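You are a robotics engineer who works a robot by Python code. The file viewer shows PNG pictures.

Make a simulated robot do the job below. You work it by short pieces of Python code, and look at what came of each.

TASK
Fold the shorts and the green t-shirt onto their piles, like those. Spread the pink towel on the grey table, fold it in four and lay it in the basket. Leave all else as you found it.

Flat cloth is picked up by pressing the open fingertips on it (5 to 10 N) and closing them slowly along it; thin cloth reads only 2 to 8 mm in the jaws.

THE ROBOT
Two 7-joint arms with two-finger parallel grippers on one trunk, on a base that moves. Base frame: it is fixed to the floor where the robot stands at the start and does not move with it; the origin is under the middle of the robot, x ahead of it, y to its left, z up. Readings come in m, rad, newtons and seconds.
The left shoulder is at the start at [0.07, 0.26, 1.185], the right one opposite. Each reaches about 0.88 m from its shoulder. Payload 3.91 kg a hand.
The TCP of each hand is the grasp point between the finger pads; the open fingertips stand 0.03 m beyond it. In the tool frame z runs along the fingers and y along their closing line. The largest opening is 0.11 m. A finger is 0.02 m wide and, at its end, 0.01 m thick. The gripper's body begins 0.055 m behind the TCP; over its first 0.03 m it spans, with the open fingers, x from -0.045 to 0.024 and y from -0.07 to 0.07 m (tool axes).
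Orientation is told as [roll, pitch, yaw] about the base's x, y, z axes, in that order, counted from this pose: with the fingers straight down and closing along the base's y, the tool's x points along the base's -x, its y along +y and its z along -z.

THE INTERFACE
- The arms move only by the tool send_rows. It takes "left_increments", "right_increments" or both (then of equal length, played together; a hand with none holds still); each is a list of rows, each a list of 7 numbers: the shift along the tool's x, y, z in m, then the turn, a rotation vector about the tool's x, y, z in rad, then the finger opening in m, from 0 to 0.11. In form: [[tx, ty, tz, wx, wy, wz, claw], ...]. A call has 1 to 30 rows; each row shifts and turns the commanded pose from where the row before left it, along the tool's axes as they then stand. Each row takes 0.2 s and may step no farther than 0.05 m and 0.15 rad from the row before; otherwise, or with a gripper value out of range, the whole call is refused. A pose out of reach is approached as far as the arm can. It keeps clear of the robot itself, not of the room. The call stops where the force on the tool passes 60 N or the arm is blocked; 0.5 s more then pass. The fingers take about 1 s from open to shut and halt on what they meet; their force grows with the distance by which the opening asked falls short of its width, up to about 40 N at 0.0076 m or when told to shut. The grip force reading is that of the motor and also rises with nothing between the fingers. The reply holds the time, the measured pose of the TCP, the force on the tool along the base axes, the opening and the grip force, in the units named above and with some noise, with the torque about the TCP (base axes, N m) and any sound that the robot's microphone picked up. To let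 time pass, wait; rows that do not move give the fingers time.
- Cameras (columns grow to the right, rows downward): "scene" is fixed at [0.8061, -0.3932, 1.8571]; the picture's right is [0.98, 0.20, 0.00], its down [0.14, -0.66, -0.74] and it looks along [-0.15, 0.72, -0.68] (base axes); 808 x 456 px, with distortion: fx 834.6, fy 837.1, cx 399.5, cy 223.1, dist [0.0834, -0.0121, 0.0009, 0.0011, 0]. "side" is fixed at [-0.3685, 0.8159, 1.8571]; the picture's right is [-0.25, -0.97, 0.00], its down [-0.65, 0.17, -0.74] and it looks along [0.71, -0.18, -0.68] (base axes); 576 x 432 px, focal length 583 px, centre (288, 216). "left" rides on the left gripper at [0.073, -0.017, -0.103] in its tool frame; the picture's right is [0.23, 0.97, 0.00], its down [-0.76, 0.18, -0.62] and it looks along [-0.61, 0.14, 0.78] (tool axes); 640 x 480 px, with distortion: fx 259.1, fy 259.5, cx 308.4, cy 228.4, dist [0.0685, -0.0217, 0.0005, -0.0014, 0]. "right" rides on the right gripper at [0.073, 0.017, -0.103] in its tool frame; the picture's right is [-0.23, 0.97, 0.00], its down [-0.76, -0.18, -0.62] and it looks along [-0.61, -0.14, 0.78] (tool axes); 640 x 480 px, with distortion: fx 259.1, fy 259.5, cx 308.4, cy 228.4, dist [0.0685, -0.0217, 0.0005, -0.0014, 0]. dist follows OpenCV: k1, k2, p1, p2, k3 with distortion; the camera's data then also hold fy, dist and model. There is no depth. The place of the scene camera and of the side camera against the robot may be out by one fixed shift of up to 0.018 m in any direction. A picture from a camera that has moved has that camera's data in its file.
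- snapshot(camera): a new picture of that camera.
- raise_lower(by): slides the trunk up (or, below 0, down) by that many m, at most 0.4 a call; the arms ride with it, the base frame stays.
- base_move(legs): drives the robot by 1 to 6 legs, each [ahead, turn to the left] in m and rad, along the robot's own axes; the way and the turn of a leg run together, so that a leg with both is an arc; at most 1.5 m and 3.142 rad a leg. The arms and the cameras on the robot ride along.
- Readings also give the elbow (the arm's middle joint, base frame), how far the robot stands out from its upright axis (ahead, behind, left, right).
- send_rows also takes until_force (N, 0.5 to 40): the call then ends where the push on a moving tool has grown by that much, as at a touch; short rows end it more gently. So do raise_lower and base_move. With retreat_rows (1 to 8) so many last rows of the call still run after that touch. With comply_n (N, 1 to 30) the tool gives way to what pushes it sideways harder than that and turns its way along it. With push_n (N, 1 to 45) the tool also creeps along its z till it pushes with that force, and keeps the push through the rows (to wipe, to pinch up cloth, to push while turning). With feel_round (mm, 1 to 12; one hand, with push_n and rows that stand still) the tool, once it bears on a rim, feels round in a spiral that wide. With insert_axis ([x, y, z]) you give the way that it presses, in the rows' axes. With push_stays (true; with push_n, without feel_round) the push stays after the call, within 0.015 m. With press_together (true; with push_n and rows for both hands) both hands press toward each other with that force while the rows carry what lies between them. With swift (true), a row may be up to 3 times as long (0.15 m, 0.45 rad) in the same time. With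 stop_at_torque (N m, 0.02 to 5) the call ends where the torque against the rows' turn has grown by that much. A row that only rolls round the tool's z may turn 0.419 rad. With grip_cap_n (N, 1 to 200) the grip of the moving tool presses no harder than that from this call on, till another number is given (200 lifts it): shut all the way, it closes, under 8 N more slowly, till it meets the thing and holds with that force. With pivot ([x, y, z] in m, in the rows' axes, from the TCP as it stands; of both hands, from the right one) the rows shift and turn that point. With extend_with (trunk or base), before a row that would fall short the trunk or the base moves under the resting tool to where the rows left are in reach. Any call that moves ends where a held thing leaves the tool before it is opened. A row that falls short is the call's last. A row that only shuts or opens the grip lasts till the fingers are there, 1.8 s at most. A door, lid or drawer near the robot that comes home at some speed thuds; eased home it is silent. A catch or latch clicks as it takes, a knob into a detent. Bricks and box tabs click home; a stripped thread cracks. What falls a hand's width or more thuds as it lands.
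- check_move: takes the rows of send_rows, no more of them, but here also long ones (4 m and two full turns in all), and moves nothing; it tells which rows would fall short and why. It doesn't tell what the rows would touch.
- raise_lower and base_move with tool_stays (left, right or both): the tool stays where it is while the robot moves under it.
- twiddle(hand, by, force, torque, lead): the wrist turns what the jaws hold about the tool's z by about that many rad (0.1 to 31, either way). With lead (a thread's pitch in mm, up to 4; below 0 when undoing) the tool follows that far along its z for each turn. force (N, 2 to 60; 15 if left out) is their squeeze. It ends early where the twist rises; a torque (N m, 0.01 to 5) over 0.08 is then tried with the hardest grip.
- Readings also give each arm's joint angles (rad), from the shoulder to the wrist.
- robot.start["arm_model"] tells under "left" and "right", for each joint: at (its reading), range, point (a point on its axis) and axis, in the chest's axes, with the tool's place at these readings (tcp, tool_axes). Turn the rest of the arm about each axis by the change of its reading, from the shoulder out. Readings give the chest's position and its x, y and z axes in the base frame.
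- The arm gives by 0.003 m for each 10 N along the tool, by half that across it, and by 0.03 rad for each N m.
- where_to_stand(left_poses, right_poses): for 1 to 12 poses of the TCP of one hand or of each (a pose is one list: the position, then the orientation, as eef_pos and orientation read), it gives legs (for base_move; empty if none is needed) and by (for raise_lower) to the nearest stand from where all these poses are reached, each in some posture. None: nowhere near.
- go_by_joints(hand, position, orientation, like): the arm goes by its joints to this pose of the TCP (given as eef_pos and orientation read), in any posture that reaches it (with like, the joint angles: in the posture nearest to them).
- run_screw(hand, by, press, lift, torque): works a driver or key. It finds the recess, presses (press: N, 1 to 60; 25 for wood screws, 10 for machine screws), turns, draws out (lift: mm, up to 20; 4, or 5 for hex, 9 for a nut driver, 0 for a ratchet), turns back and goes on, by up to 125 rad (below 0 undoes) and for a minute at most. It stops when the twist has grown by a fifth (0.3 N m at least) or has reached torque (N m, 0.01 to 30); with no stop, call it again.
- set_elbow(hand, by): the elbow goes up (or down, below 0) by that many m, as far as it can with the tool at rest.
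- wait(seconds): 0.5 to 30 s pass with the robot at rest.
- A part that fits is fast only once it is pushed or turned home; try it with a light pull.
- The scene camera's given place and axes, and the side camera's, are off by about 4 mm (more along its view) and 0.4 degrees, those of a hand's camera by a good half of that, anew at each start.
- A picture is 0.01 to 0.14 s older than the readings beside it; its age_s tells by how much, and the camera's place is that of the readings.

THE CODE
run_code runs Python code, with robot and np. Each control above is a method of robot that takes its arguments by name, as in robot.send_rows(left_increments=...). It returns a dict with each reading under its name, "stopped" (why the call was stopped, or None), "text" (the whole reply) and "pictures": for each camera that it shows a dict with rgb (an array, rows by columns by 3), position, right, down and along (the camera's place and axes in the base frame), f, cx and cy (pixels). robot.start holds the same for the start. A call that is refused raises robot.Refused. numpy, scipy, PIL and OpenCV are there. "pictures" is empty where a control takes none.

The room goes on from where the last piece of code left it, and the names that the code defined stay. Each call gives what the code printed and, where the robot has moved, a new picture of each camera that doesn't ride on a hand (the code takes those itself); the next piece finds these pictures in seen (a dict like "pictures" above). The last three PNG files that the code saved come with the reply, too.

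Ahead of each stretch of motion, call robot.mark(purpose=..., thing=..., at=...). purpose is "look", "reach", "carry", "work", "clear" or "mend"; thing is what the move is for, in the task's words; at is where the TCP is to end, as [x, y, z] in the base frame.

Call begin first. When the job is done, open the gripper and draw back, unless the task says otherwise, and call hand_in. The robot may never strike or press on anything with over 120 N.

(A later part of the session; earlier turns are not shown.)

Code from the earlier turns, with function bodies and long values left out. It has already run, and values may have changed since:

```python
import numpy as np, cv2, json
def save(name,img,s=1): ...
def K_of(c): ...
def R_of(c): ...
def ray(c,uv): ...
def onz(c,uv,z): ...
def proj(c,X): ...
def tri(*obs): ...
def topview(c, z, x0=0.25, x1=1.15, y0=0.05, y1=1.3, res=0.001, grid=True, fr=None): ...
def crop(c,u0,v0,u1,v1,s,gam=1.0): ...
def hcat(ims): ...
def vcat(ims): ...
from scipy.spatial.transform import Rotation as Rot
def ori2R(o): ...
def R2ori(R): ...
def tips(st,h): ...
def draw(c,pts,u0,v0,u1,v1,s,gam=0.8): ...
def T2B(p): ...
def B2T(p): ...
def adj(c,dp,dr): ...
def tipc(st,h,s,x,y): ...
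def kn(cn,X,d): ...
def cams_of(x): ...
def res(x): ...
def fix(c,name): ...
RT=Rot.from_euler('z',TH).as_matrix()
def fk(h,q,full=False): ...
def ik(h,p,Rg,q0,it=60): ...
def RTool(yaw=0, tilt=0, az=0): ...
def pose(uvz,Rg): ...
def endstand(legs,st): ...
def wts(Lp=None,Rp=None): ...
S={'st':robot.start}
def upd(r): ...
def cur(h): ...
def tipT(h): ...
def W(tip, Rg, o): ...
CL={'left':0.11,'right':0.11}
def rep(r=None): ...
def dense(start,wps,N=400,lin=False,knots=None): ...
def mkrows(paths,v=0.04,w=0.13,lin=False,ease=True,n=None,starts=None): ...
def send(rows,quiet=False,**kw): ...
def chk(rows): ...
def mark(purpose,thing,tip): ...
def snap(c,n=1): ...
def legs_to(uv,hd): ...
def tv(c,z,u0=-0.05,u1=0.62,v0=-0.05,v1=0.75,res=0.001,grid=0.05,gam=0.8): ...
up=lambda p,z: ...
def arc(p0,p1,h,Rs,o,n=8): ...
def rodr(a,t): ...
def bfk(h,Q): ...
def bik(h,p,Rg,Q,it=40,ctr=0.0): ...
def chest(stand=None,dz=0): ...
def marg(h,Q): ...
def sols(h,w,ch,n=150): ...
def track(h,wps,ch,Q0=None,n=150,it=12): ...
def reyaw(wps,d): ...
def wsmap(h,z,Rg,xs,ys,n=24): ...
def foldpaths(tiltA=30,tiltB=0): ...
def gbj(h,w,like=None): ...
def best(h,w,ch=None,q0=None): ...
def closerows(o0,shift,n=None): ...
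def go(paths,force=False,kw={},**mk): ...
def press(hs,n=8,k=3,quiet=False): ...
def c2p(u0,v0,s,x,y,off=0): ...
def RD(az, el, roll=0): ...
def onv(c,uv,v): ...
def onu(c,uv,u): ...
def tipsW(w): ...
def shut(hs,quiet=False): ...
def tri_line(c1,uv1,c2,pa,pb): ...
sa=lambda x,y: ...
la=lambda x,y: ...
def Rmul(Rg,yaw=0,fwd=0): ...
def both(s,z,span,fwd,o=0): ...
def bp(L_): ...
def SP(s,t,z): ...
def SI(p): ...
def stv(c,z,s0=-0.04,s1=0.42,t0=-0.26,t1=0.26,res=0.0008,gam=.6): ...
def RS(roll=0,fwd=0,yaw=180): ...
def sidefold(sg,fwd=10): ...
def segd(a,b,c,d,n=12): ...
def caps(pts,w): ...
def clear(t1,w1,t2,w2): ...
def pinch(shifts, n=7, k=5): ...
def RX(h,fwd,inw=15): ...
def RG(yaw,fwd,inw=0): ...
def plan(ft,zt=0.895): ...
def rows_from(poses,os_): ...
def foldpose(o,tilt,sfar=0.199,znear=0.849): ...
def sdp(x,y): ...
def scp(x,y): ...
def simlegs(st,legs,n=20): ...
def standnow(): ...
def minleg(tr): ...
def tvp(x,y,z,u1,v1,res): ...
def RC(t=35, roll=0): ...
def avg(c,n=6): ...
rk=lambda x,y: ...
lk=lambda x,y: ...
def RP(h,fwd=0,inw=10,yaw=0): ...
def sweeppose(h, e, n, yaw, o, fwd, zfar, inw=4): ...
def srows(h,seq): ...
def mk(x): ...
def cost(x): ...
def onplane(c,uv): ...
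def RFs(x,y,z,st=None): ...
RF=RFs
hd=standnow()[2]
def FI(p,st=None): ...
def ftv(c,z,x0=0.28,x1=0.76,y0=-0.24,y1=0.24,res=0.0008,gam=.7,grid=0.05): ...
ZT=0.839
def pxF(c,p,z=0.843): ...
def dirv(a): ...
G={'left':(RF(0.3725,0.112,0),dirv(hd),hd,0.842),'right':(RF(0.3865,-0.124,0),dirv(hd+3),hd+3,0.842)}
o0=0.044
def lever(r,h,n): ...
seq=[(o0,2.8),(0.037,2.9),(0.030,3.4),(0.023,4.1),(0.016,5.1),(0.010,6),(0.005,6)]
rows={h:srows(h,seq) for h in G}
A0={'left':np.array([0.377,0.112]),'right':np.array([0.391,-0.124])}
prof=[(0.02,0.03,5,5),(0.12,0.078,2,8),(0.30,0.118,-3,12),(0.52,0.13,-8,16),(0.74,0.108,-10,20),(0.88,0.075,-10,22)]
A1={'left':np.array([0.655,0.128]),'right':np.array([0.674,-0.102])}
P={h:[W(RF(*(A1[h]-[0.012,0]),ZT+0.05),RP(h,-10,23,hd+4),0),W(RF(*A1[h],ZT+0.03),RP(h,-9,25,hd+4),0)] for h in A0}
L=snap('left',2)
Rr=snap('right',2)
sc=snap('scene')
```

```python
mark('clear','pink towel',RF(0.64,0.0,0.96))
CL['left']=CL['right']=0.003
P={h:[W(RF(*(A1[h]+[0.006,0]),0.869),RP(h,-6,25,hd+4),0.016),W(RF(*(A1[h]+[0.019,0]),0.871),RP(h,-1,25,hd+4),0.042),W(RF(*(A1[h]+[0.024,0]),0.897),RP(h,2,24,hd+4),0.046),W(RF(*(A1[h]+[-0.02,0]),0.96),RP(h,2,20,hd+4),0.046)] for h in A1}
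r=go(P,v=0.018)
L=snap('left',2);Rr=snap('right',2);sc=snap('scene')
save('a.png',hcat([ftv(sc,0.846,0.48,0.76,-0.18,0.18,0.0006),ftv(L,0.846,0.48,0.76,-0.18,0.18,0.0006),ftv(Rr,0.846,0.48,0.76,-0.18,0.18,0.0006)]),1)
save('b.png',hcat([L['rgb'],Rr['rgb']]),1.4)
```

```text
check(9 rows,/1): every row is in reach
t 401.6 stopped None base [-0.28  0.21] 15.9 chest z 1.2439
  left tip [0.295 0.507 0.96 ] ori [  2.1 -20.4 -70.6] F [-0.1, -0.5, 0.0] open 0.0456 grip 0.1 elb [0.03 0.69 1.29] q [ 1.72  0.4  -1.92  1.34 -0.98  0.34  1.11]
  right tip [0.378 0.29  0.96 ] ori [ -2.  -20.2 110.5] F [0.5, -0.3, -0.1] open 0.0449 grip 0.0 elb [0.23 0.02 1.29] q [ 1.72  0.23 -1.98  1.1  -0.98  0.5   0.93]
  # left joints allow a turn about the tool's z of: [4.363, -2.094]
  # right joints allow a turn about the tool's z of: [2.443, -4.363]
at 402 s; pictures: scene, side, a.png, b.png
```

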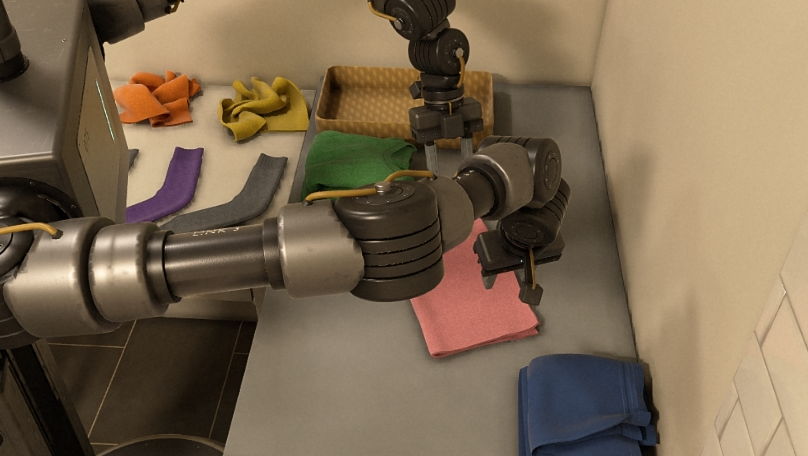

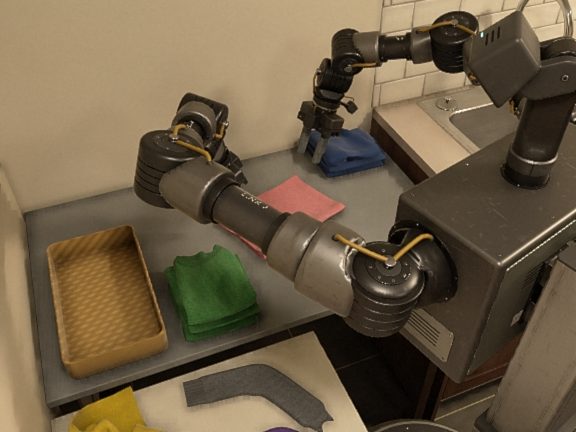

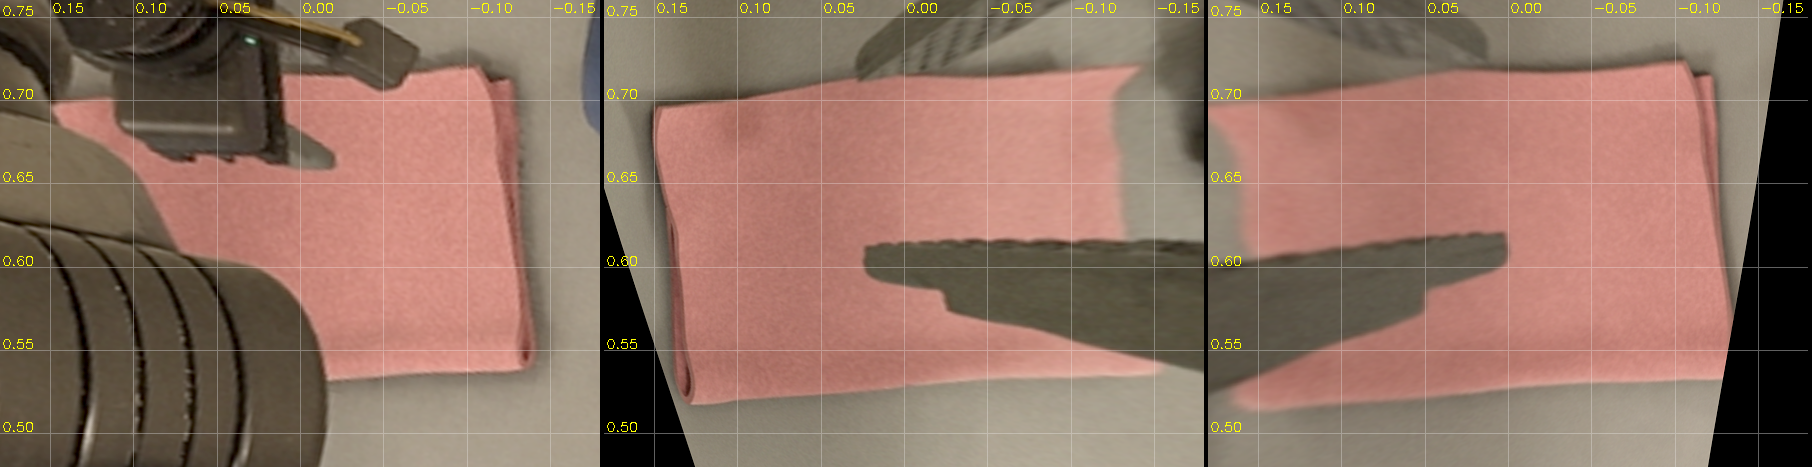

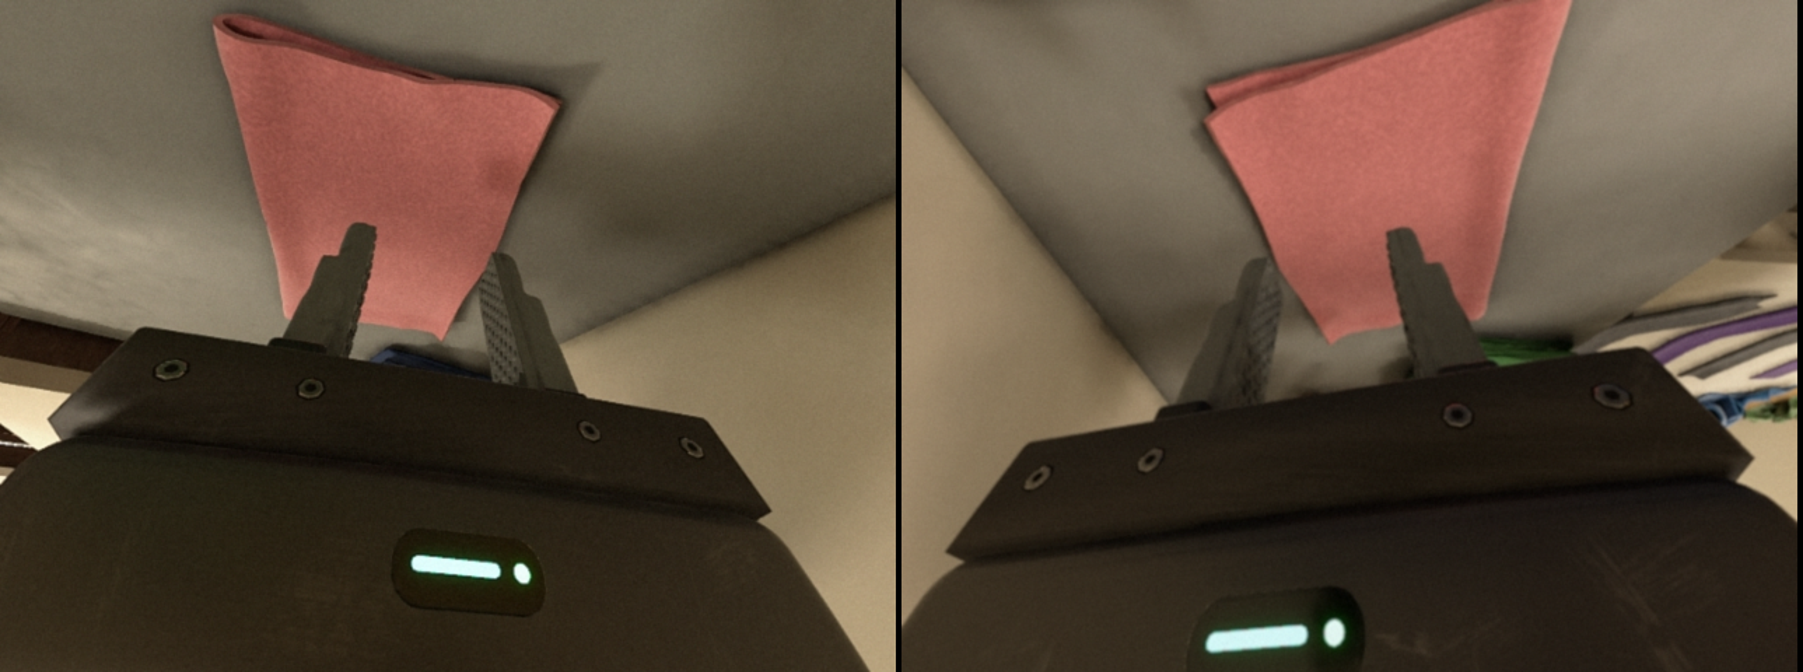

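```python
ST0=standnow();AT=ST0[2]+4.3
def RQ(lean,side):  # closing across the robot, camera far; lean: fingers toward far; side>0: fingers toward left
    return RT@Rot.from_euler('z',AT,degrees=True).as_matrix()@Rot.from_euler('x',side,degrees=True).as_matrix()@Rot.from_euler('y',-lean,degrees=True).as_matrix()@RT.T@RTool(180,0,0)
print(RT.T@RQ(0,10)[:,2])
def flip(h,lean):
    p0,p1=((0.573,-0.134),(0.558,0.05)) if h=='left' else ((0.70,-0.123),(0.686,0.062))
    p0=np.array(p0);p1=np.array(p1)
    pr=[(0.12,0.05,5),(0.12,0.005,6),(0,0.005,12),(0.1,0.06,6),(0.45,0.095,-2),(0.8,0.07,-6),(1,0.04,-6),(1.1,0.04,0)]
    return [W(RF(*(p0+f*(p1-p0)),ZT+z,ST0),RQ(lean,s),0) for f,z,s in pr]
for dh in (-6,-3,0,3):
  for dz in (-0.04,0.02,0.06):
    ch=chest((ST0[0],ST0[1],ST0[2]+dh),dz);o=[]
    for l1,l2 in ((35,16),(40,22)):
        wl,wr=flip('left',l1),flip('right',l2)
        tl=track('left',wl,ch,None,100);tr_=track('right',wr,ch,None,100)
        o.append(None if tl is None or tr_ is None else (round(float(tl[0]),2),round(float(tr_[0]),2),round(float(clear(tl,wl,tr_,wr)),3)))
    print(dh,dz,o)
```

```text
[-0.06   0.163 -0.985]
-6 -0.04 [(-0.06, -0.09, -0.05), (-0.06, -0.06, -0.054)]
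-6 0.02 [(0.0, -0.09, -0.06), (0.04, -0.05, -0.042)]
-6 0.06 [(0.1, -0.11, -0.077), (0.13, -0.05, -0.053)]
-3 -0.04 [(-0.03, -0.05, -0.071), (-0.02, -0.02, -0.072)]
-3 0.02 [(0.04, -0.03, -0.065), (0.07, 0.01, -0.053)]
-3 0.06 [(0.12, -0.04, -0.086), (0.15, 0.02, -0.04)]
0 -0.04 [(-0.02, -0.02, -0.083), (-0.01, 0.01, -0.085)]
0 0.02 [(0.06, 0.03, -0.072), (0.09, 0.07, -0.067)]
0 0.06 [(0.05, 0.04, -0.058), (0.09, 0.09, -0.047)]
3 -0.04 [(-0.01, -0.01, -0.092), (0.01, 0.1, 0.013)]
3 0.02 [(0.0, 0.06, -0.083), (0.03, 0.11, -0.075)]
3 0.06 [(-0.0, 0.1, -0.069), (0.03, 0.15, -0.062)]
at 402 s; pictures: none, as the robot has not moved
```

```python
def clearw(t1,w1,t2,w2):
    out=[]
    for i in range(len(w1)):
        c1,c2=caps(t1[2][i],w1[i]),caps(t2[2][i],w2[i])
        out.append(min((round(float(segd(a,b,c,d)-r1-r2),3),j,k) for j,(a,b,r1) in enumerate(c1) for k,(c,d,r2) in enumerate(c2)))
    return out
qn={h:np.array(S['st'][h+'_joint angles']) for h in ('left','right')}
def pre(h,w):
    p,Rg,_=cur(h);R_=Rot.from_matrix([Rg,w[1]]);from scipy.spatial.transform import Slerp
    sl=Slerp([0,1],R_);return [(p+(w[0]-p)*t,sl(t).as_matrix(),0) for t in (0.25,0.5,0.75)]
for dz in (0.06,0.12):
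  for dh in (-14,-10,-6,0,5,9):
    ch=chest((ST0[0],ST0[1],ST0[2]+dh),dz)
    wl,wr=flip('left',36),flip('right',18)
    res=[]
    for i in (2,4,6):
        tl=track('left',pre('left',wl[i])+[wl[i]]*3,ch,qn['left']);tr_=track('right',pre('right',wr[i])+[wr[i]]*3,ch,qn['right'])
        res.append((round(float(marg('left',tl[1][-1:])[0]),2) if tl[0]>0 else round(float(tl[0]),2),round(float(tr_[0]),2),clearw((0,0,tl[2][-1:]),[wl[i]],(0,0,tr_[2][-1:]),[wr[i]])[0]))
    print(dz,dh,res)
```

```text
0.06 -14 [(0.0, 0.08, (-0.049, 1, 1)), (0.27, -0.12, (-0.013, 1, 1)), (0.26, -0.27, (0.041, 5, 3))]
0.06 -10 [(-0.04, 0.2, (-0.027, 1, 1)), (0.26, -0.04, (-0.037, 1, 1)), (0.3, -0.22, (0.041, 5, 3))]
0.06 -6 [(-0.08, 0.22, (-0.017, 1, 1)), (0.21, 0.08, (-0.024, 1, 1)), (0.34, -0.16, (0.037, 1, 1))]
0.06 0 [(-0.15, 0.25, (0.007, 1, 1)), (0.13, 0.22, (0.006, 1, 1)), (0.36, -0.1, (-0.001, 1, 1))]
0.06 5 [(-0.21, 0.27, (0.018, 5, 2)), (0.07, 0.24, (0.019, 5, 2)), (0.33, 0.04, (-0.016, 1, 1))]
0.06 9 [(-0.25, 0.29, (0.018, 5, 2)), (-0.01, 0.26, (0.019, 5, 2)), (0.27, 0.17, (0.008, 1, 1))]
0.12 -14 [(-0.0, -0.04, (-0.078, 1, 1)), (0.25, -0.12, (-0.015, 1, 1)), (0.3, -0.26, (0.039, 5, 3))]
0.12 -10 [(-0.05, 0.16, (-0.041, 1, 1)), (0.27, -0.07, (-0.035, 1, 1)), (0.33, -0.25, (0.039, 5, 3))]
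0.12 -6 [(-0.1, 0.2, (-0.018, 1, 1)), (0.22, 0.06, (-0.032, 1, 1)), (0.35, -0.23, (0.04, 5, 3))]
0.12 0 [(-0.17, 0.23, (0.018, 5, 2)), (0.14, 0.21, (0.003, 1, 1)), (0.36, -0.11, (0.002, 1, 1))]
0.12 5 [(-0.22, 0.25, (0.018, 5, 2)), (0.08, 0.23, (0.019, 5, 2)), (0.34, -0.02, (-0.026, 1, 1))]
0.12 9 [(-0.26, 0.27, (0.018, 5, 2)), (-0.01, 0.25, (0.019, 5, 2)), (0.28, 0.14, (0.002, 1, 1))]
at 402 s; pictures: none, as the robot has not moved
```

```python
c0=np.array([0.619,0.006])
def ev(a): return np.array([np.cos(np.radians(a)),np.sin(np.radians(a))])
def spin(h,phi,c1,n=6,z=0.846):
    sg=1 if h=='left' else -1;out=[]
    for t in np.linspace(0,1,n+1):
        c=c0+(np.array(c1)-c0)*t;a=4.3+phi*t
        inw=12+(-14 if (h=='left')==(phi<0) else 4)*t
        out.append(W(RF(*(c+sg*0.105*ev(a+90)),z,ST0),RP(h,0,inw,ST0[2]+a),0.11))
    return out
def flip2(h,phi,c1):
    a=4.3+phi+(90 if phi<0 else -90);sg=1 if h=='left' else -1;c1=np.array(c1);o=sg*0.07*ev(a+90)
    pr=[(-0.115,0.05,5),(-0.115,0.005,6),(-0.137,0.005,12),(-0.12,0.06,6),(-0.05,0.095,-2),(0.02,0.07,-6),(0.055,0.04,-8),(0.075,0.04,0)]
    return [W(RF(*(c1+o+s*ev(a)),ZT+z,ST0),RP(h,f,14,ST0[2]+a),0) for s,z,f in pr]
for dz in (0.06,0.11):
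  ch=chest(ST0,dz)
  for phi in (-55,-65,-75):
    for c1 in ((0.55,0.0),(0.52,0.0),(0.53,0.03)):
        o=[]
        for f in (spin,flip2):
            wl,wr=f('left',phi,c1),f('right',phi,c1);wl=pre('left',wl[0])+wl;wr=pre('right',wr[0])+wr
            tl=track('left',wl,ch,qn['left']);tr_=track('right',wr,ch,qn['right'])
            o.append((round(float(tl[0]),2),round(float(tr_[0]),2),min(clearw(tl,wl,tr_,wr)[3:])))
        print(dz,phi,c1,o)
```

```text
0.06 -55 (0.55, 0.0) [(0.29, 0.36, (0.108, 1, 1)), (0.18, -0.11, (0.079, 2, 1))]
0.06 -55 (0.52, 0.0) [(0.34, 0.34, (0.111, 1, 1)), (0.05, 0.02, (0.089, 2, 1))]
0.06 -55 (0.53, 0.03) [(0.33, 0.33, (0.112, 1, 1)), (0.07, -0.08, (0.082, 2, 1))]
0.06 -65 (0.55, 0.0) [(0.22, 0.23, (0.087, 1, 1)), (0.28, -0.03, (0.09, 2, 1))]
0.06 -65 (0.52, 0.0) [(0.3, 0.1, (0.097, 1, 1)), (0.22, 0.23, (0.104, 4, 4))]
0.06 -65 (0.53, 0.03) [(0.3, 0.12, (0.098, 1, 1)), (0.26, 0.05, (0.098, 2, 1))]
0.06 -75 (0.55, 0.0) [(0.15, -0.01, (0.055, 1, 1)), (0.33, 0.21, (0.104, 4, 4))]
0.06 -75 (0.52, 0.0) [(0.24, -0.05, (0.078, 1, 1)), (0.28, 0.36, (0.104, 4, 4))]
0.06 -75 (0.53, 0.03) [(0.26, -0.04, (0.077, 1, 1)), (0.25, 0.24, (0.104, 4, 4))]
0.11 -55 (0.55, 0.0) [(0.25, 0.39, (0.108, 1, 1)), (0.21, -0.15, (0.09, 2, 1))]
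0.11 -55 (0.52, 0.0) [(0.32, 0.36, (0.111, 1, 1)), (0.16, -0.04, (0.085, 2, 1))]
0.11 -55 (0.53, 0.03) [(0.32, 0.35, (0.112, 1, 1)), (0.19, -0.12, (0.089, 2, 1))]
0.11 -65 (0.55, 0.0) [(0.17, 0.31, (0.079, 1, 1)), (0.28, -0.08, (0.092, 2, 1))]
0.11 -65 (0.52, 0.0) [(0.27, 0.25, (0.094, 1, 1)), (0.24, 0.16, (0.103, 2, 1))]
0.11 -65 (0.53, 0.03) [(0.28, 0.26, (0.094, 1, 1)), (0.27, -0.03, (0.097, 2, 1))]
0.11 -75 (0.55, 0.0) [(0.06, 0.1, (0.039, 1, 1)), (0.36, 0.09, (0.104, 2, 1))]
0.11 -75 (0.52, 0.0) [(0.2, -0.01, (0.071, 1, 1)), (0.31, 0.32, (0.104, 4, 4))]
0.11 -75 (0.53, 0.03) [(0.23, 0.0, (0.07, 1, 1)), (0.34, 0.18, (0.104, 4, 4))]
at 402 s; pictures: none, as the robot has not moved
```

```python
PHI=-66;C1=(0.52,-0.008)
mark('reach','pink towel',RF(0.619,0.006,0.846))
sp={h:spin(h,PHI,C1,6) for h in ('left','right')}
up=lambda w,dz:(w[0]+[0,0,dz],w[1],w[2])
r=go({h:[up(sp[h][0],0.05),up(sp[h][0],0.006)] for h in sp},v=0.025)
T0={h:(np.array(r[h+'_ft_torque']),np.array(r[h+'_ft_force'])) for h in sp}
r=send({h:[[0,0,0.002,0,0,0,0.11]]*2+[[0,0,0,0,0,0,0.11]]*3 for h in sp},push_n=5)
for h in sp: print(h,FI(tipT(h)),lever(r,h,dirv(ST0[2]+4.3)))
L=snap('left');Rr=snap('right')
save('b.png',hcat([L['rgb'],Rr['rgb']]),1.4)
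```

```text
check(6 rows,/1): every row is in reach
t 403.3 stopped None base [-0.28  0.21] 15.9 chest z 1.2432
  left tip [0.278 0.484 0.852] ori [  0.4 -12.  -70.1] F [0.1, -0.5, 0.5] open 0.1096 grip 0.1 elb [0.06 0.64 1.23] q [ 1.58  0.26 -2.01  1.26 -0.96  0.22  1.14]
  right tip [0.349 0.286 0.852] ori [  0.  -12.1 110.3] F [0.2, -0.2, 0.6] open 0.1096 grip 0.0 elb [0.23 0.05 1.23] q [ 1.57  0.14 -2.05  1.08 -0.97  0.35  0.94]
  # left joints allow a turn about the tool's z of: [4.363, -2.094]
  # right joints allow a turn about the tool's z of: [2.443, -4.189]
t 404.5 stopped None base [-0.28  0.21] 15.9 chest z 1.2432
  left tip [0.278 0.483 0.848] ori [  0.4 -12.  -70.2] F [0.5, 0.7, 5.8] open 0.1096 grip 0.1 elb [0.06 0.64 1.23] q [ 1.57  0.25 -2.01  1.25 -0.95  0.22  1.14]
  right tip [0.349 0.287 0.848] ori [ -0.1 -12.  110.3] F [1.2, -0.7, 5.0] open 0.1096 grip 0.0 elb [0.23 0.05 1.23] q [ 1.56  0.14 -2.05  1.06 -0.97  0.34  0.94]
  # left joints allow a turn about the tool's z of: [4.363, -2.094]
  # right joints allow a turn about the tool's z of: [2.443, -4.189]
left [0.612 0.11  0.848] (-0.0167, 5.3)
right [ 0.626 -0.098  0.848] (-0.0207, 4.4)
at 405 s; pictures: scene, side, b.png
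```

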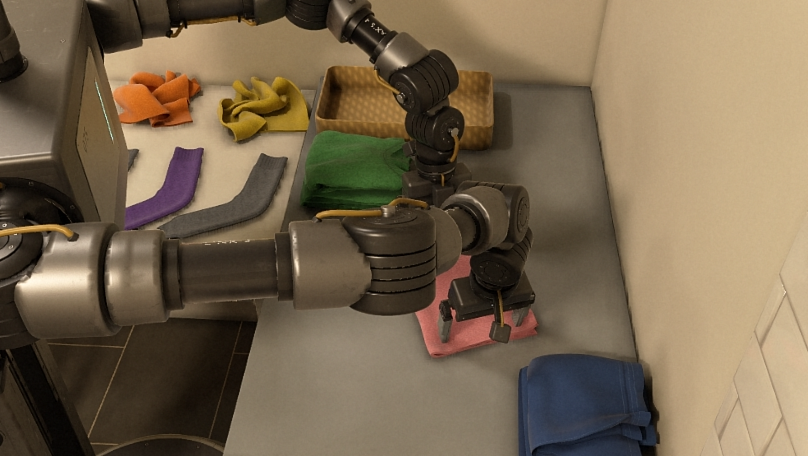

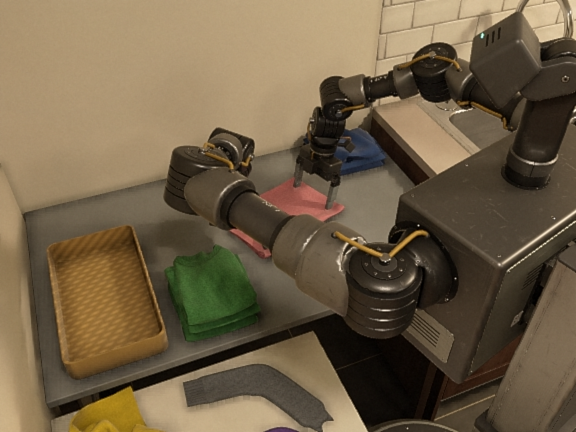

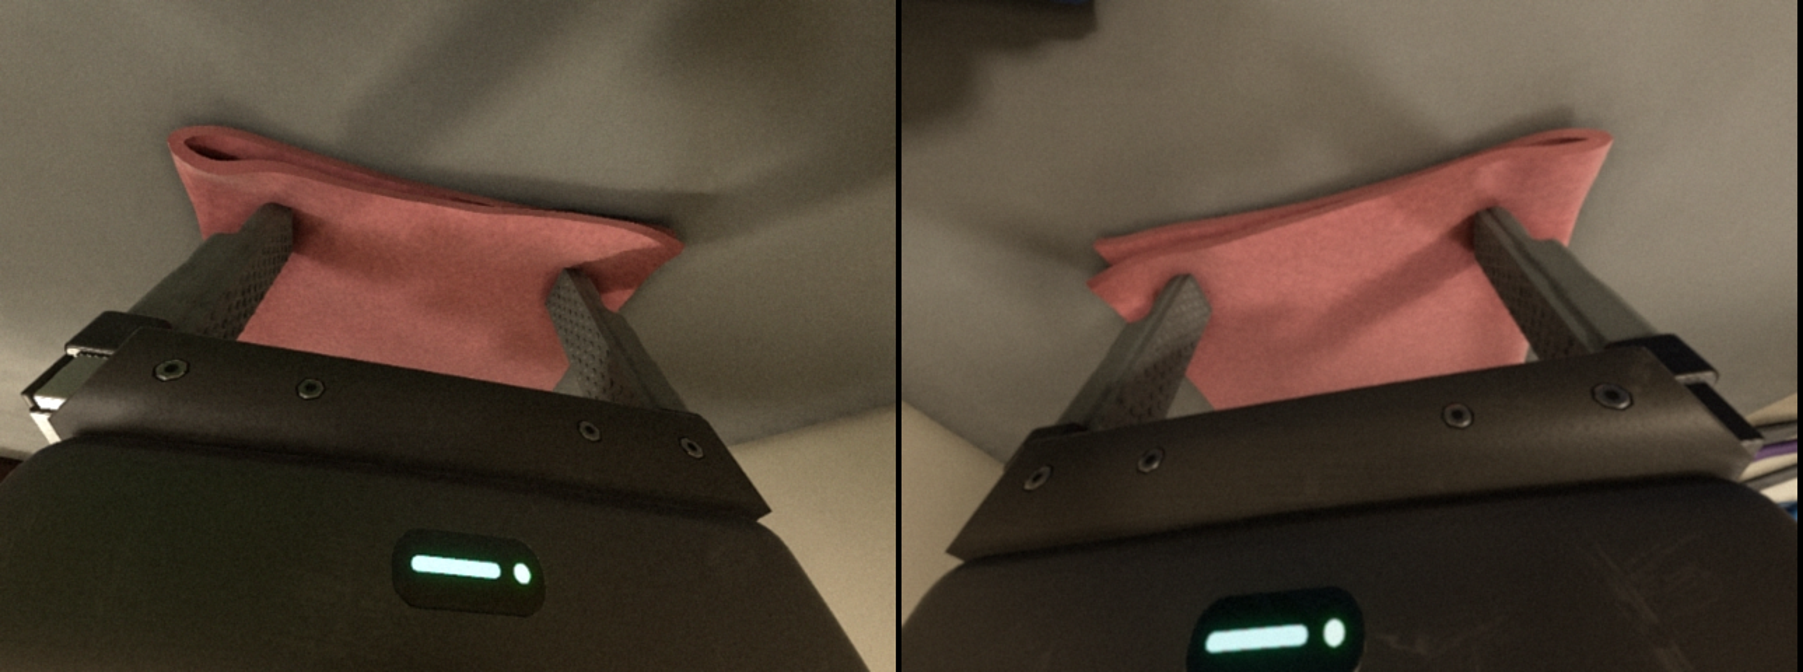

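```python
mark('work','pink towel',RF(*C1,0.846))
sp={h:spin(h,PHI,C1,18) for h in ('left','right')}
rw={h:rows_from([w[:2] for w in sp[h]],[0.11]*18) for h in sp}
c=chk(rw)
if 'every row' in c['text']:
    r=send({h:rw[h][:6] for h in rw},push_n=5)
    L=snap('left');Rr=snap('right')
    save('b.png',hcat([L['rgb'],Rr['rgb']]),1.4)
```

```text
check(18 rows,/1): every row is in reach
t 406.4 stopped None base [-0.28  0.21] 15.9 chest z 1.2432
  left tip [0.287 0.475 0.848] ori [  0.   -7.1 -91.9] F [-0.7, -0.4, 4.3] open 0.1096 grip 0.2 elb [0.08 0.59 1.24] q [ 1.6   0.1  -2.15  1.09 -0.98  0.37  0.78]
  right tip [0.28  0.268 0.848] ori [ -0.1 -13.   88.4] F [1.7, -0.7, 6.4] open 0.1096 grip 0.0 elb [ 0.24 -0.02  1.21] q [ 1.51  0.33 -1.87  1.55 -1.02 -0.04  1.51]
  # left joints allow a turn about the tool's z of: [4.014, -2.618]
  # right joints allow a turn about the tool's z of: [1.571, -4.712]
at 406 s; pictures: scene, side, b.png
```

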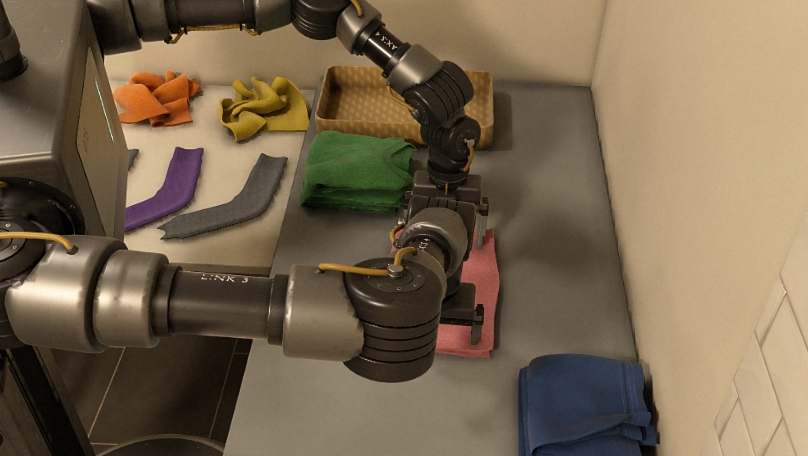

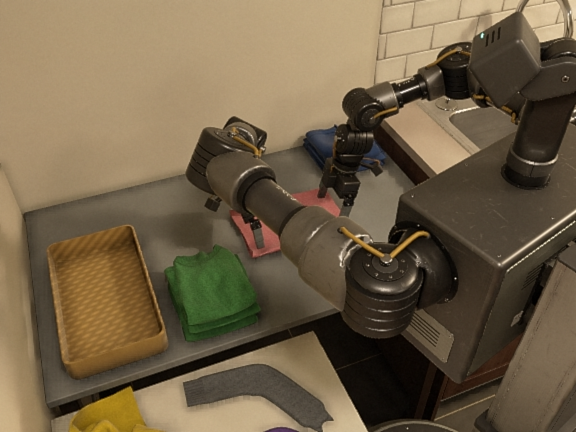

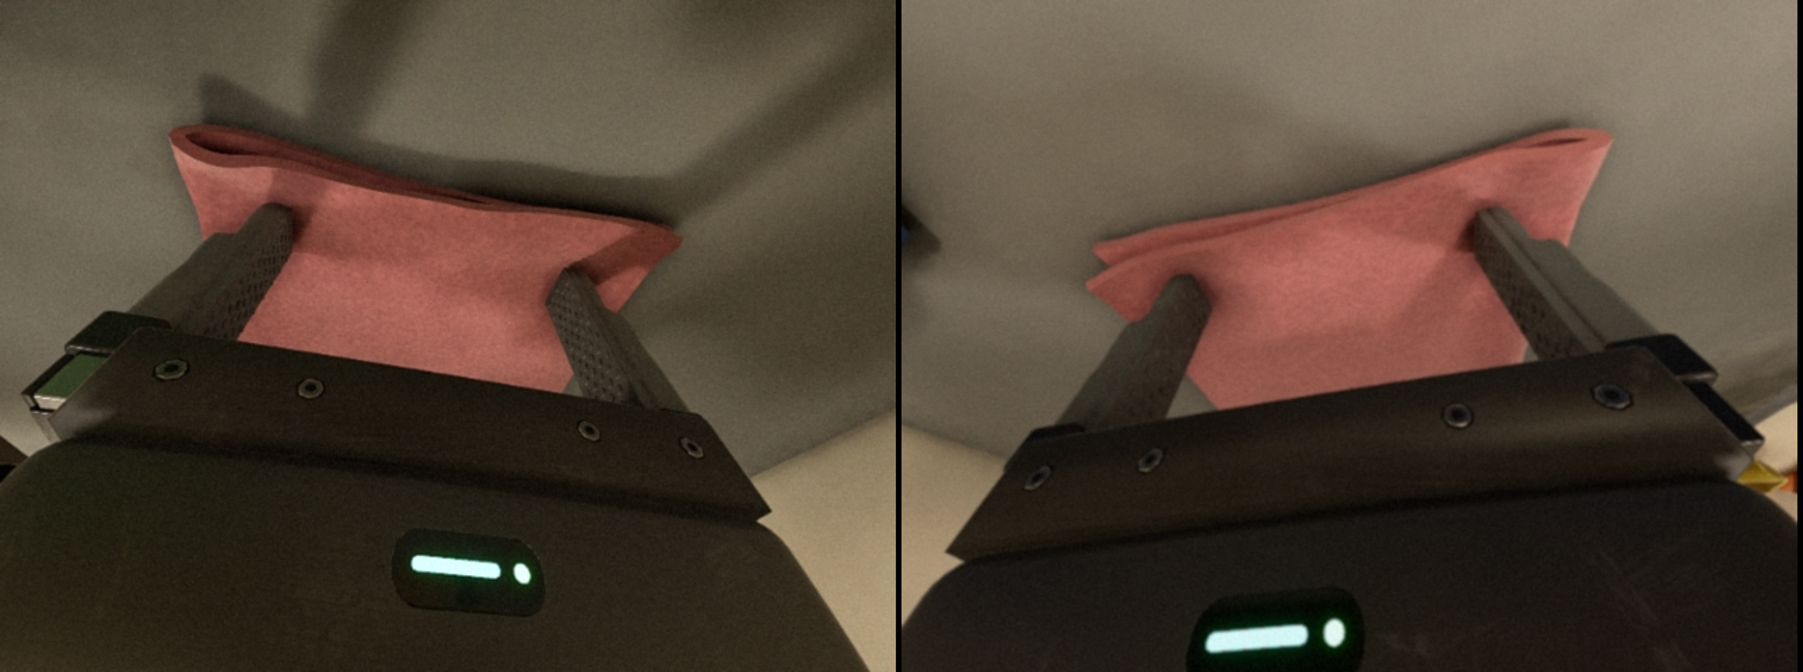

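```python
rest={h:rw[h][6:] for h in rw}
c=chk(rest)
if 'every row' in c['text']:
    r=send(rest,push_n=5)
    L=snap('left');Rr=snap('right')
    save('b.png',hcat([L['rgb'],Rr['rgb']]),1.4)
    for h in rw: print(FI(tipT(h)))
```

```text
check(12 rows,/1): every row is in reach
t 409.3 stopped None base [-0.28  0.21] 15.9 chest z 1.2432
  left tip [0.298 0.417 0.847] ori [  -0.2    2.3 -135.7] F [-0.7, 0.6, 5.0] open 0.1096 grip 0.1 elb [0.1  0.5  1.26] q [ 1.66 -0.14 -2.35  1.06 -0.9   0.4   0.25]
  right tip [0.146 0.273 0.848] ori [ -0.1 -16.   44.5] F [1.8, -0.9, 11.8] open 0.1096 grip 0.1 elb [0.23 0.03 1.18] q [ 1.43  0.19 -1.83  2.06 -1.32 -0.53  2.91]
  # left joints allow a turn about the tool's z of: [3.316, -3.142]
  # right joints allow a turn about the tool's z of: [0.0, -5.934]
[0.613 0.042 0.847]
[ 0.427 -0.056  0.848]
at 409 s; pictures: scene, side, b.png
```

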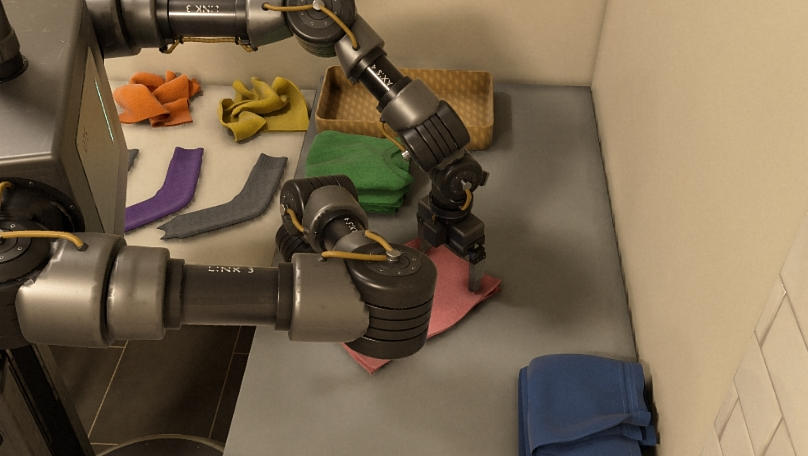

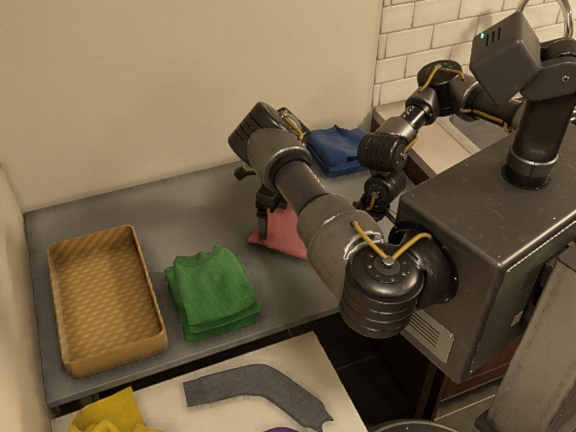

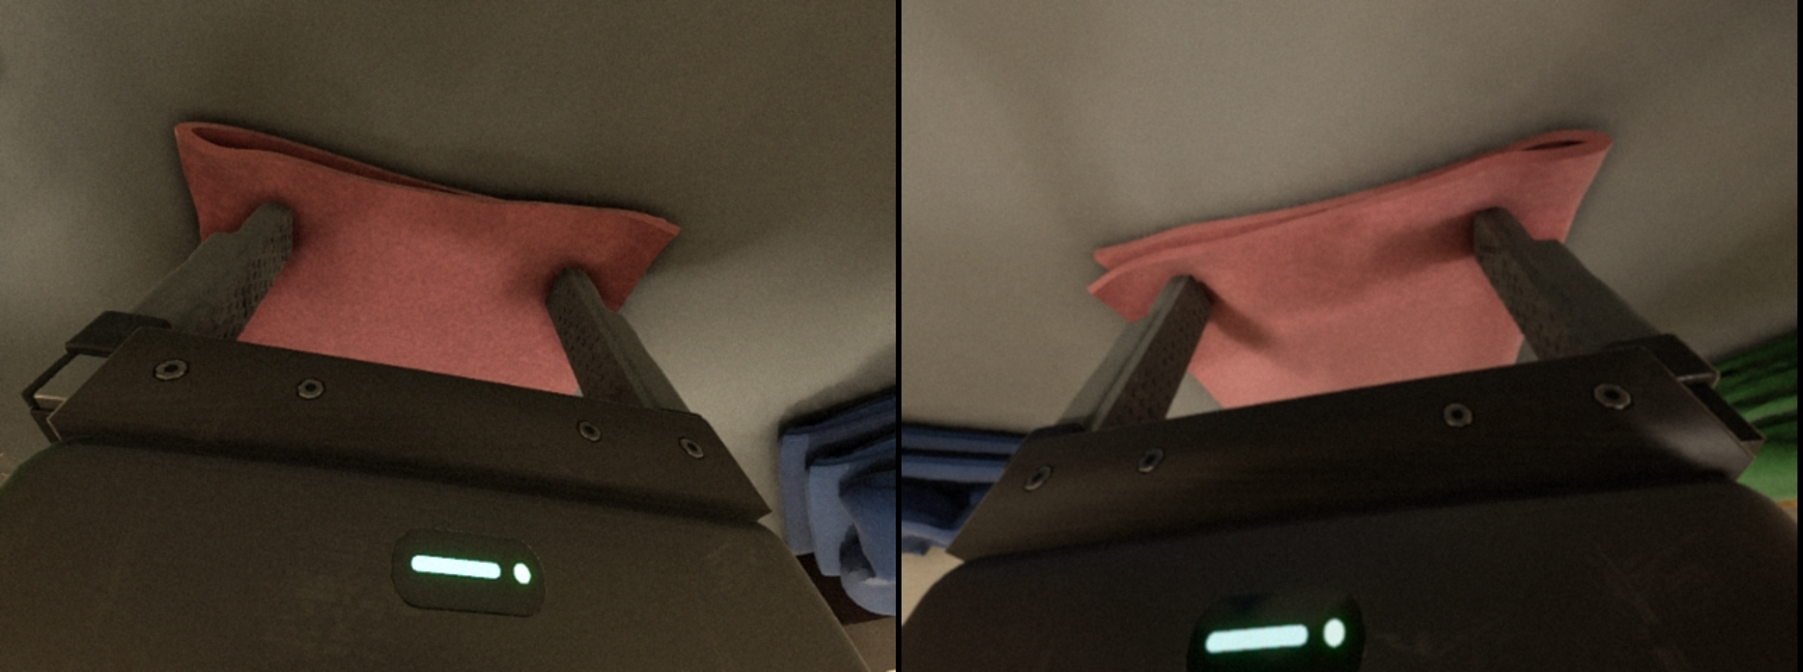

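```python
A2=4.3+PHI+90
def PP(s,t,z): return RF(*(np.array(C1)+s*ev(A2)+t*ev(A2+90)),z,ST0)
def PI(p): d=FI(p,ST0)[:2]-C1;return np.array([d@ev(A2),d@ev(A2+90),p[2]])
def ptv(c,z,s0=-0.2,s1=0.18,t0=-0.14,t1=0.14,res=0.0005,gam=.7,grid=0.02):
    o_=PP(0,0,0);ex=PP(1,0,0)-o_;ey=PP(0,1,0)-o_
    im=topview(c,z,s0,s1,t0,t1,res,grid,fr=lambda P_:T2B(o_+P_[:,:1]*ex+P_[:,1:2]*ey+P_[:,2:]*[0,0,1]));return ((im/255.)**gam*255).astype(np.uint8)
AH=ST0[2]+A2
mark('reach','pink towel',PP(-0.112,0,0.846))
P={'left':[W(PP(0.105,0.0,0.885),RP('left',0,0,AH-90),0.10),W(PP(0.04,0.075,0.93),RP('left',0,10,AH-50),0.07),W(PP(-0.06,0.08,0.925),RP('left',2,14,AH-12),0.052),W(PP(-0.11,0.07,0.89),RP('left',4,14,AH),0.052)],
   'right':[W(PP(-0.105,0.0,0.885),RP('right',0,16,AH-88),0.10),W(PP(-0.11,-0.05,0.92),RP('right',0,14,AH-50),0.07),W(PP(-0.11,-0.075,0.915),RP('right',2,14,AH-12),0.052),W(PP(-0.11,-0.072,0.89),RP('right',4,14,AH),0.052)]}
qn={h:np.array(S['st'][h+'_joint angles']) for h in P}
tl=track('left',P['left'],chest(),qn['left']);tr_=track('right',P['right'],chest(),qn['right']);print(tl[0],tr_[0],clearw(tl,P['left'],tr_,P['right']))
r=go(P,v=0.03,w=0.14)
if r:
    L=snap('left',2);Rr=snap('right',2);sc=snap('scene')
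    save('a.png',hcat([ptv(sc,0.846),ptv(L,0.846),ptv(Rr,0.846)]),1)
    save('b.png',hcat([L['rgb'],Rr['rgb']]),1.4)
```

```text
0.28818101506211 0.0519033179466466 [(0.105, 1, 1), (0.152, 4, 4), (0.126, 4, 4), (0.106, 4, 4)]
check(15 rows,/1): every row is in reach
t 412.9 stopped None base [-0.28  0.21] 15.9 chest z 1.2433
  left tip [0.094 0.318 0.887] ori [  4.1 -14.2 -46.9] F [-0.1, -0.5, -0.3] open 0.0526 grip 0.0 elb [0.09 0.57 1.25] q [ 1.61  0.06 -1.9   2.15 -1.19 -0.39  2.53]
  right tip [0.193 0.216 0.886] ori [ -3.8 -14.  135.1] F [0.0, 0.6, 0.0] open 0.0523 grip 0.2 elb [ 0.24 -0.07  1.25] q [ 1.63  0.47 -1.94  1.94 -0.99  0.02  0.94]
  # left joints allow a turn about the tool's z of: [5.585, -0.524]
  # right joints allow a turn about the tool's z of: [2.094, -4.014]
at 413 s; pictures: scene, side, a.png, b.png
```

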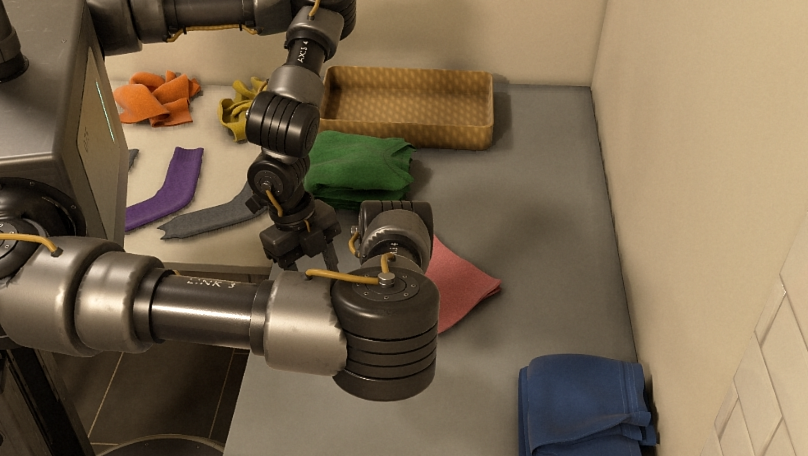

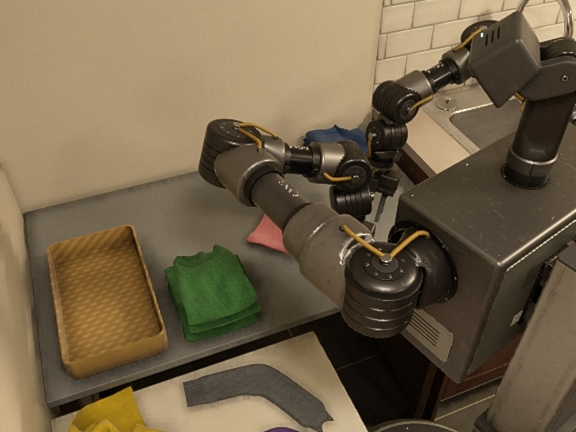

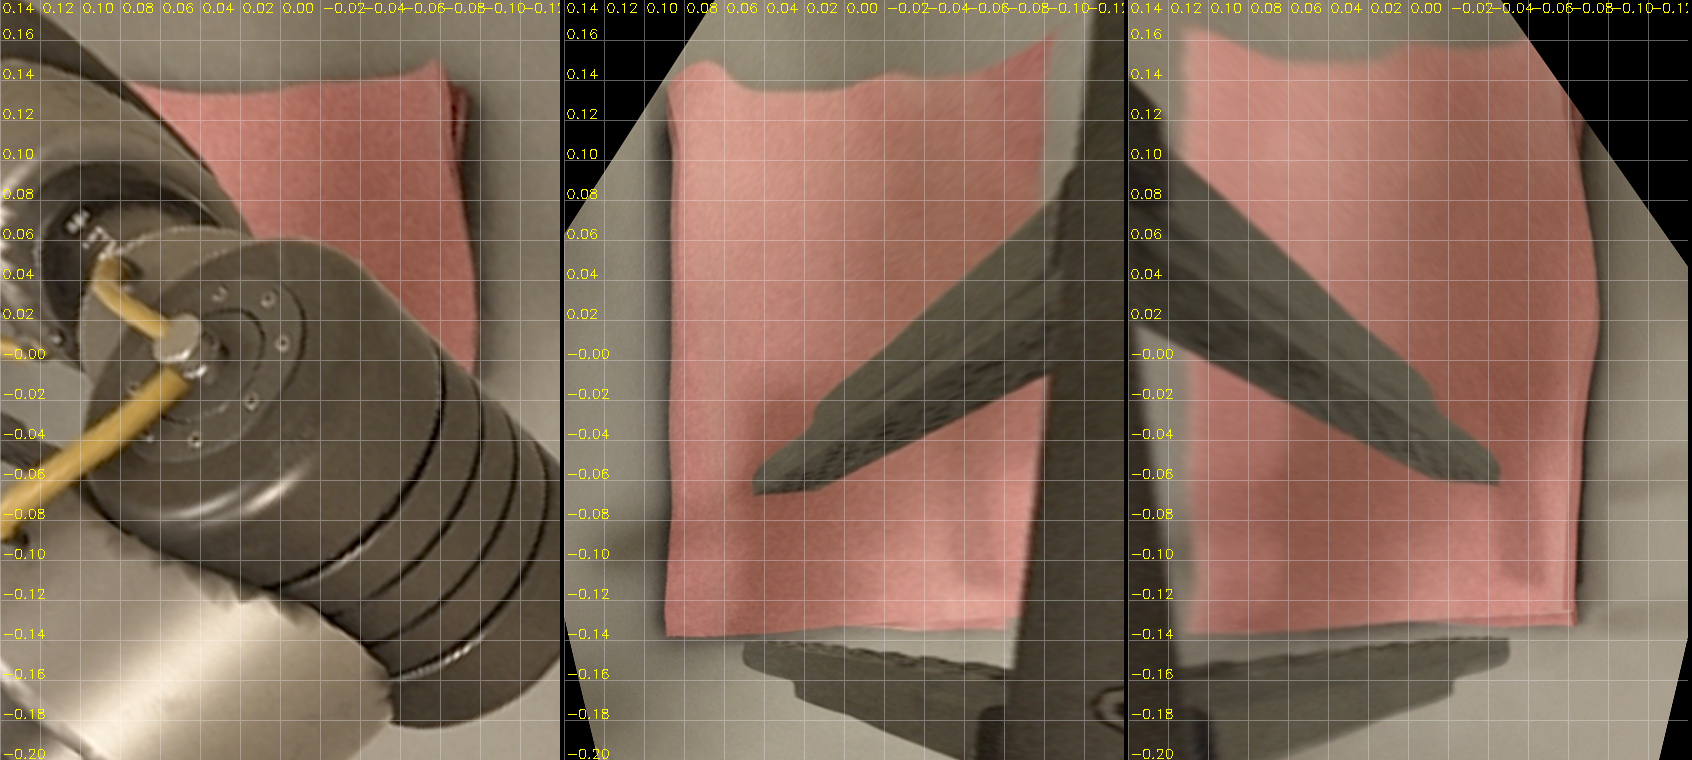

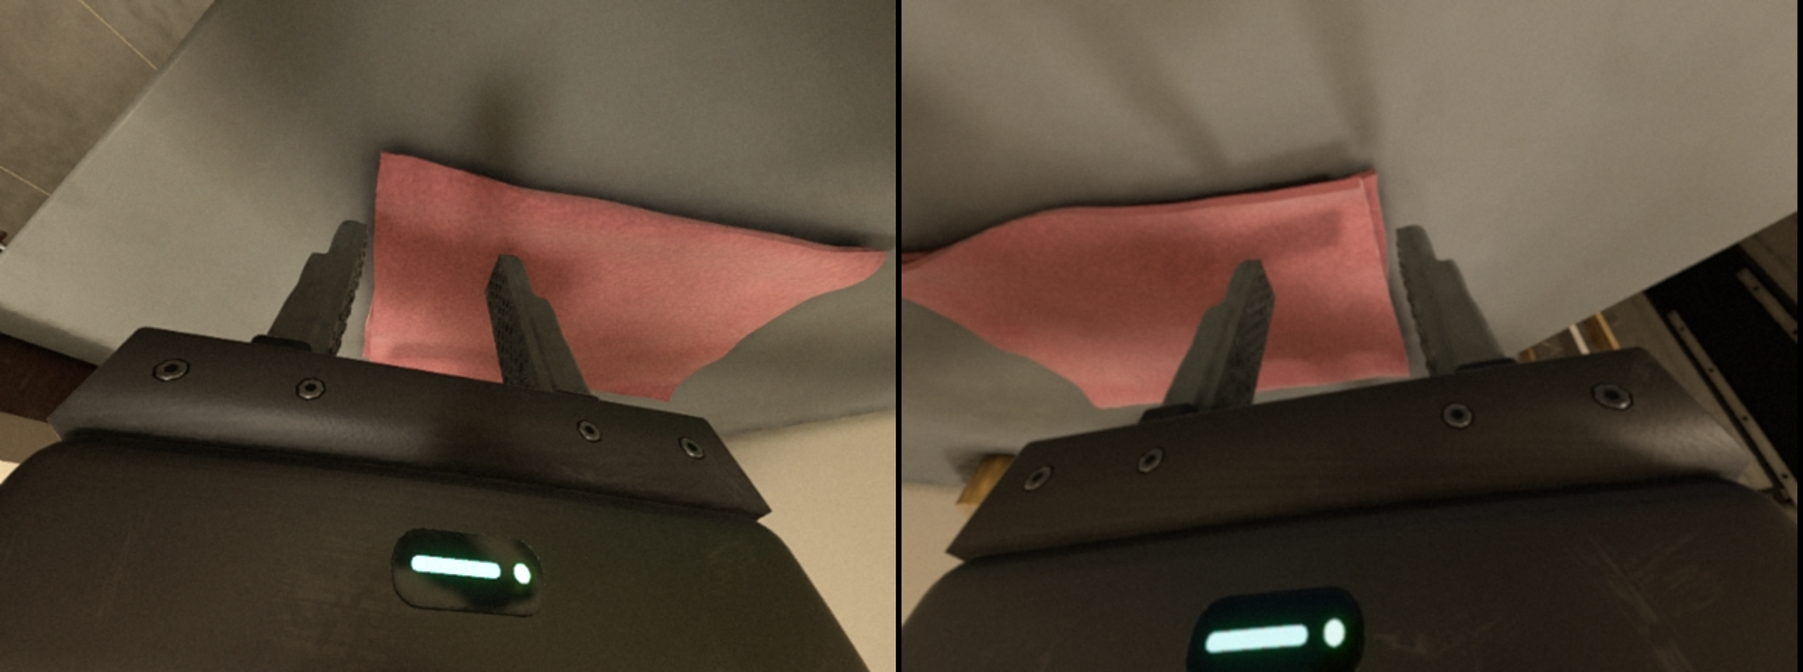

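```python
G={'left':(PP(-0.142,0.065,0),dirv(AH),AH,0.848),'right':(PP(-0.137,-0.066,0),dirv(AH),AH,0.848)}
o0=0.05;INW=8
P={h:[sweeppose(h,*G[h][:3],o0,5.5,0.868,10)+(o0,),sweeppose(h,*G[h][:3],o0,6.0,0.853,INW)+(o0,)] for h in G}
r=go(P,v=0.018)
T0={h:(np.array(r[h+'_ft_torque']),np.array(r[h+'_ft_force'])) for h in P}
r=send({h:[[0,0,0.002,0,0,0,o0]]*2+[[0,0,0,0,0,0,o0]]*3 for h in P},push_n=7)
for h in P: print(h,PI(tipT(h)),lever(r,h,G[h][1]))
L=snap('left');Rr=snap('right')
save('a.png',hcat([crop(L,180,80,480,290,3,0.8),crop(Rr,160,80,460,290,3,0.8)]),1)
```

```text
check(4 rows,/1): every row is in reach
t 414.2 stopped None base [-0.28  0.21] 15.9 chest z 1.2433
  left tip [0.094 0.309 0.851] ori [  6.1  -7.8 -46.8] F [-0.1, -0.6, 0.0] open 0.0495 grip 0.1 elb [0.09 0.53 1.23] q [ 1.55 -0.05 -1.95  2.01 -1.24 -0.35  2.52]
  right tip [0.189 0.219 0.849] ori [ -6.1  -8.  134.7] F [-0.1, -0.4, 0.0] open 0.0491 grip 0.1 elb [ 0.24 -0.04  1.23] q [ 1.57  0.4  -1.98  1.95 -1.01 -0.16  0.99]
  # left joints allow a turn about the tool's z of: [5.585, -0.524]
  # right joints allow a turn about the tool's z of: [2.094, -4.014]
t 415.4 stopped None base [-0.28  0.21] 15.9 chest z 1.2432
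  left tip [0.094 0.309 0.845] ori [  5.8  -7.8 -46.9] F [-1.3, 0.4, 7.3] open 0.0495 grip 0.1 elb [0.09 0.53 1.22] q [ 1.54 -0.05 -1.95  1.99 -1.23 -0.35  2.5 ]
  right tip [0.188 0.219 0.845] ori [ -5.9  -7.8 134.8] F [2.0, -0.9, 6.2] open 0.0491 grip 0.0 elb [ 0.24 -0.04  1.23] q [ 1.57  0.39 -1.99  1.94 -1.01 -0.16  0.99]
  # left joints allow a turn about the tool's z of: [5.585, -0.524]
  # right joints allow a turn about the tool's z of: [2.094, -4.014]
left [-0.116  0.064  0.845] (-0.0161, 7.3)
right [-0.111 -0.066  0.845] (-0.0022, 6.2)
at 415 s; pictures: scene, side, a.png
```

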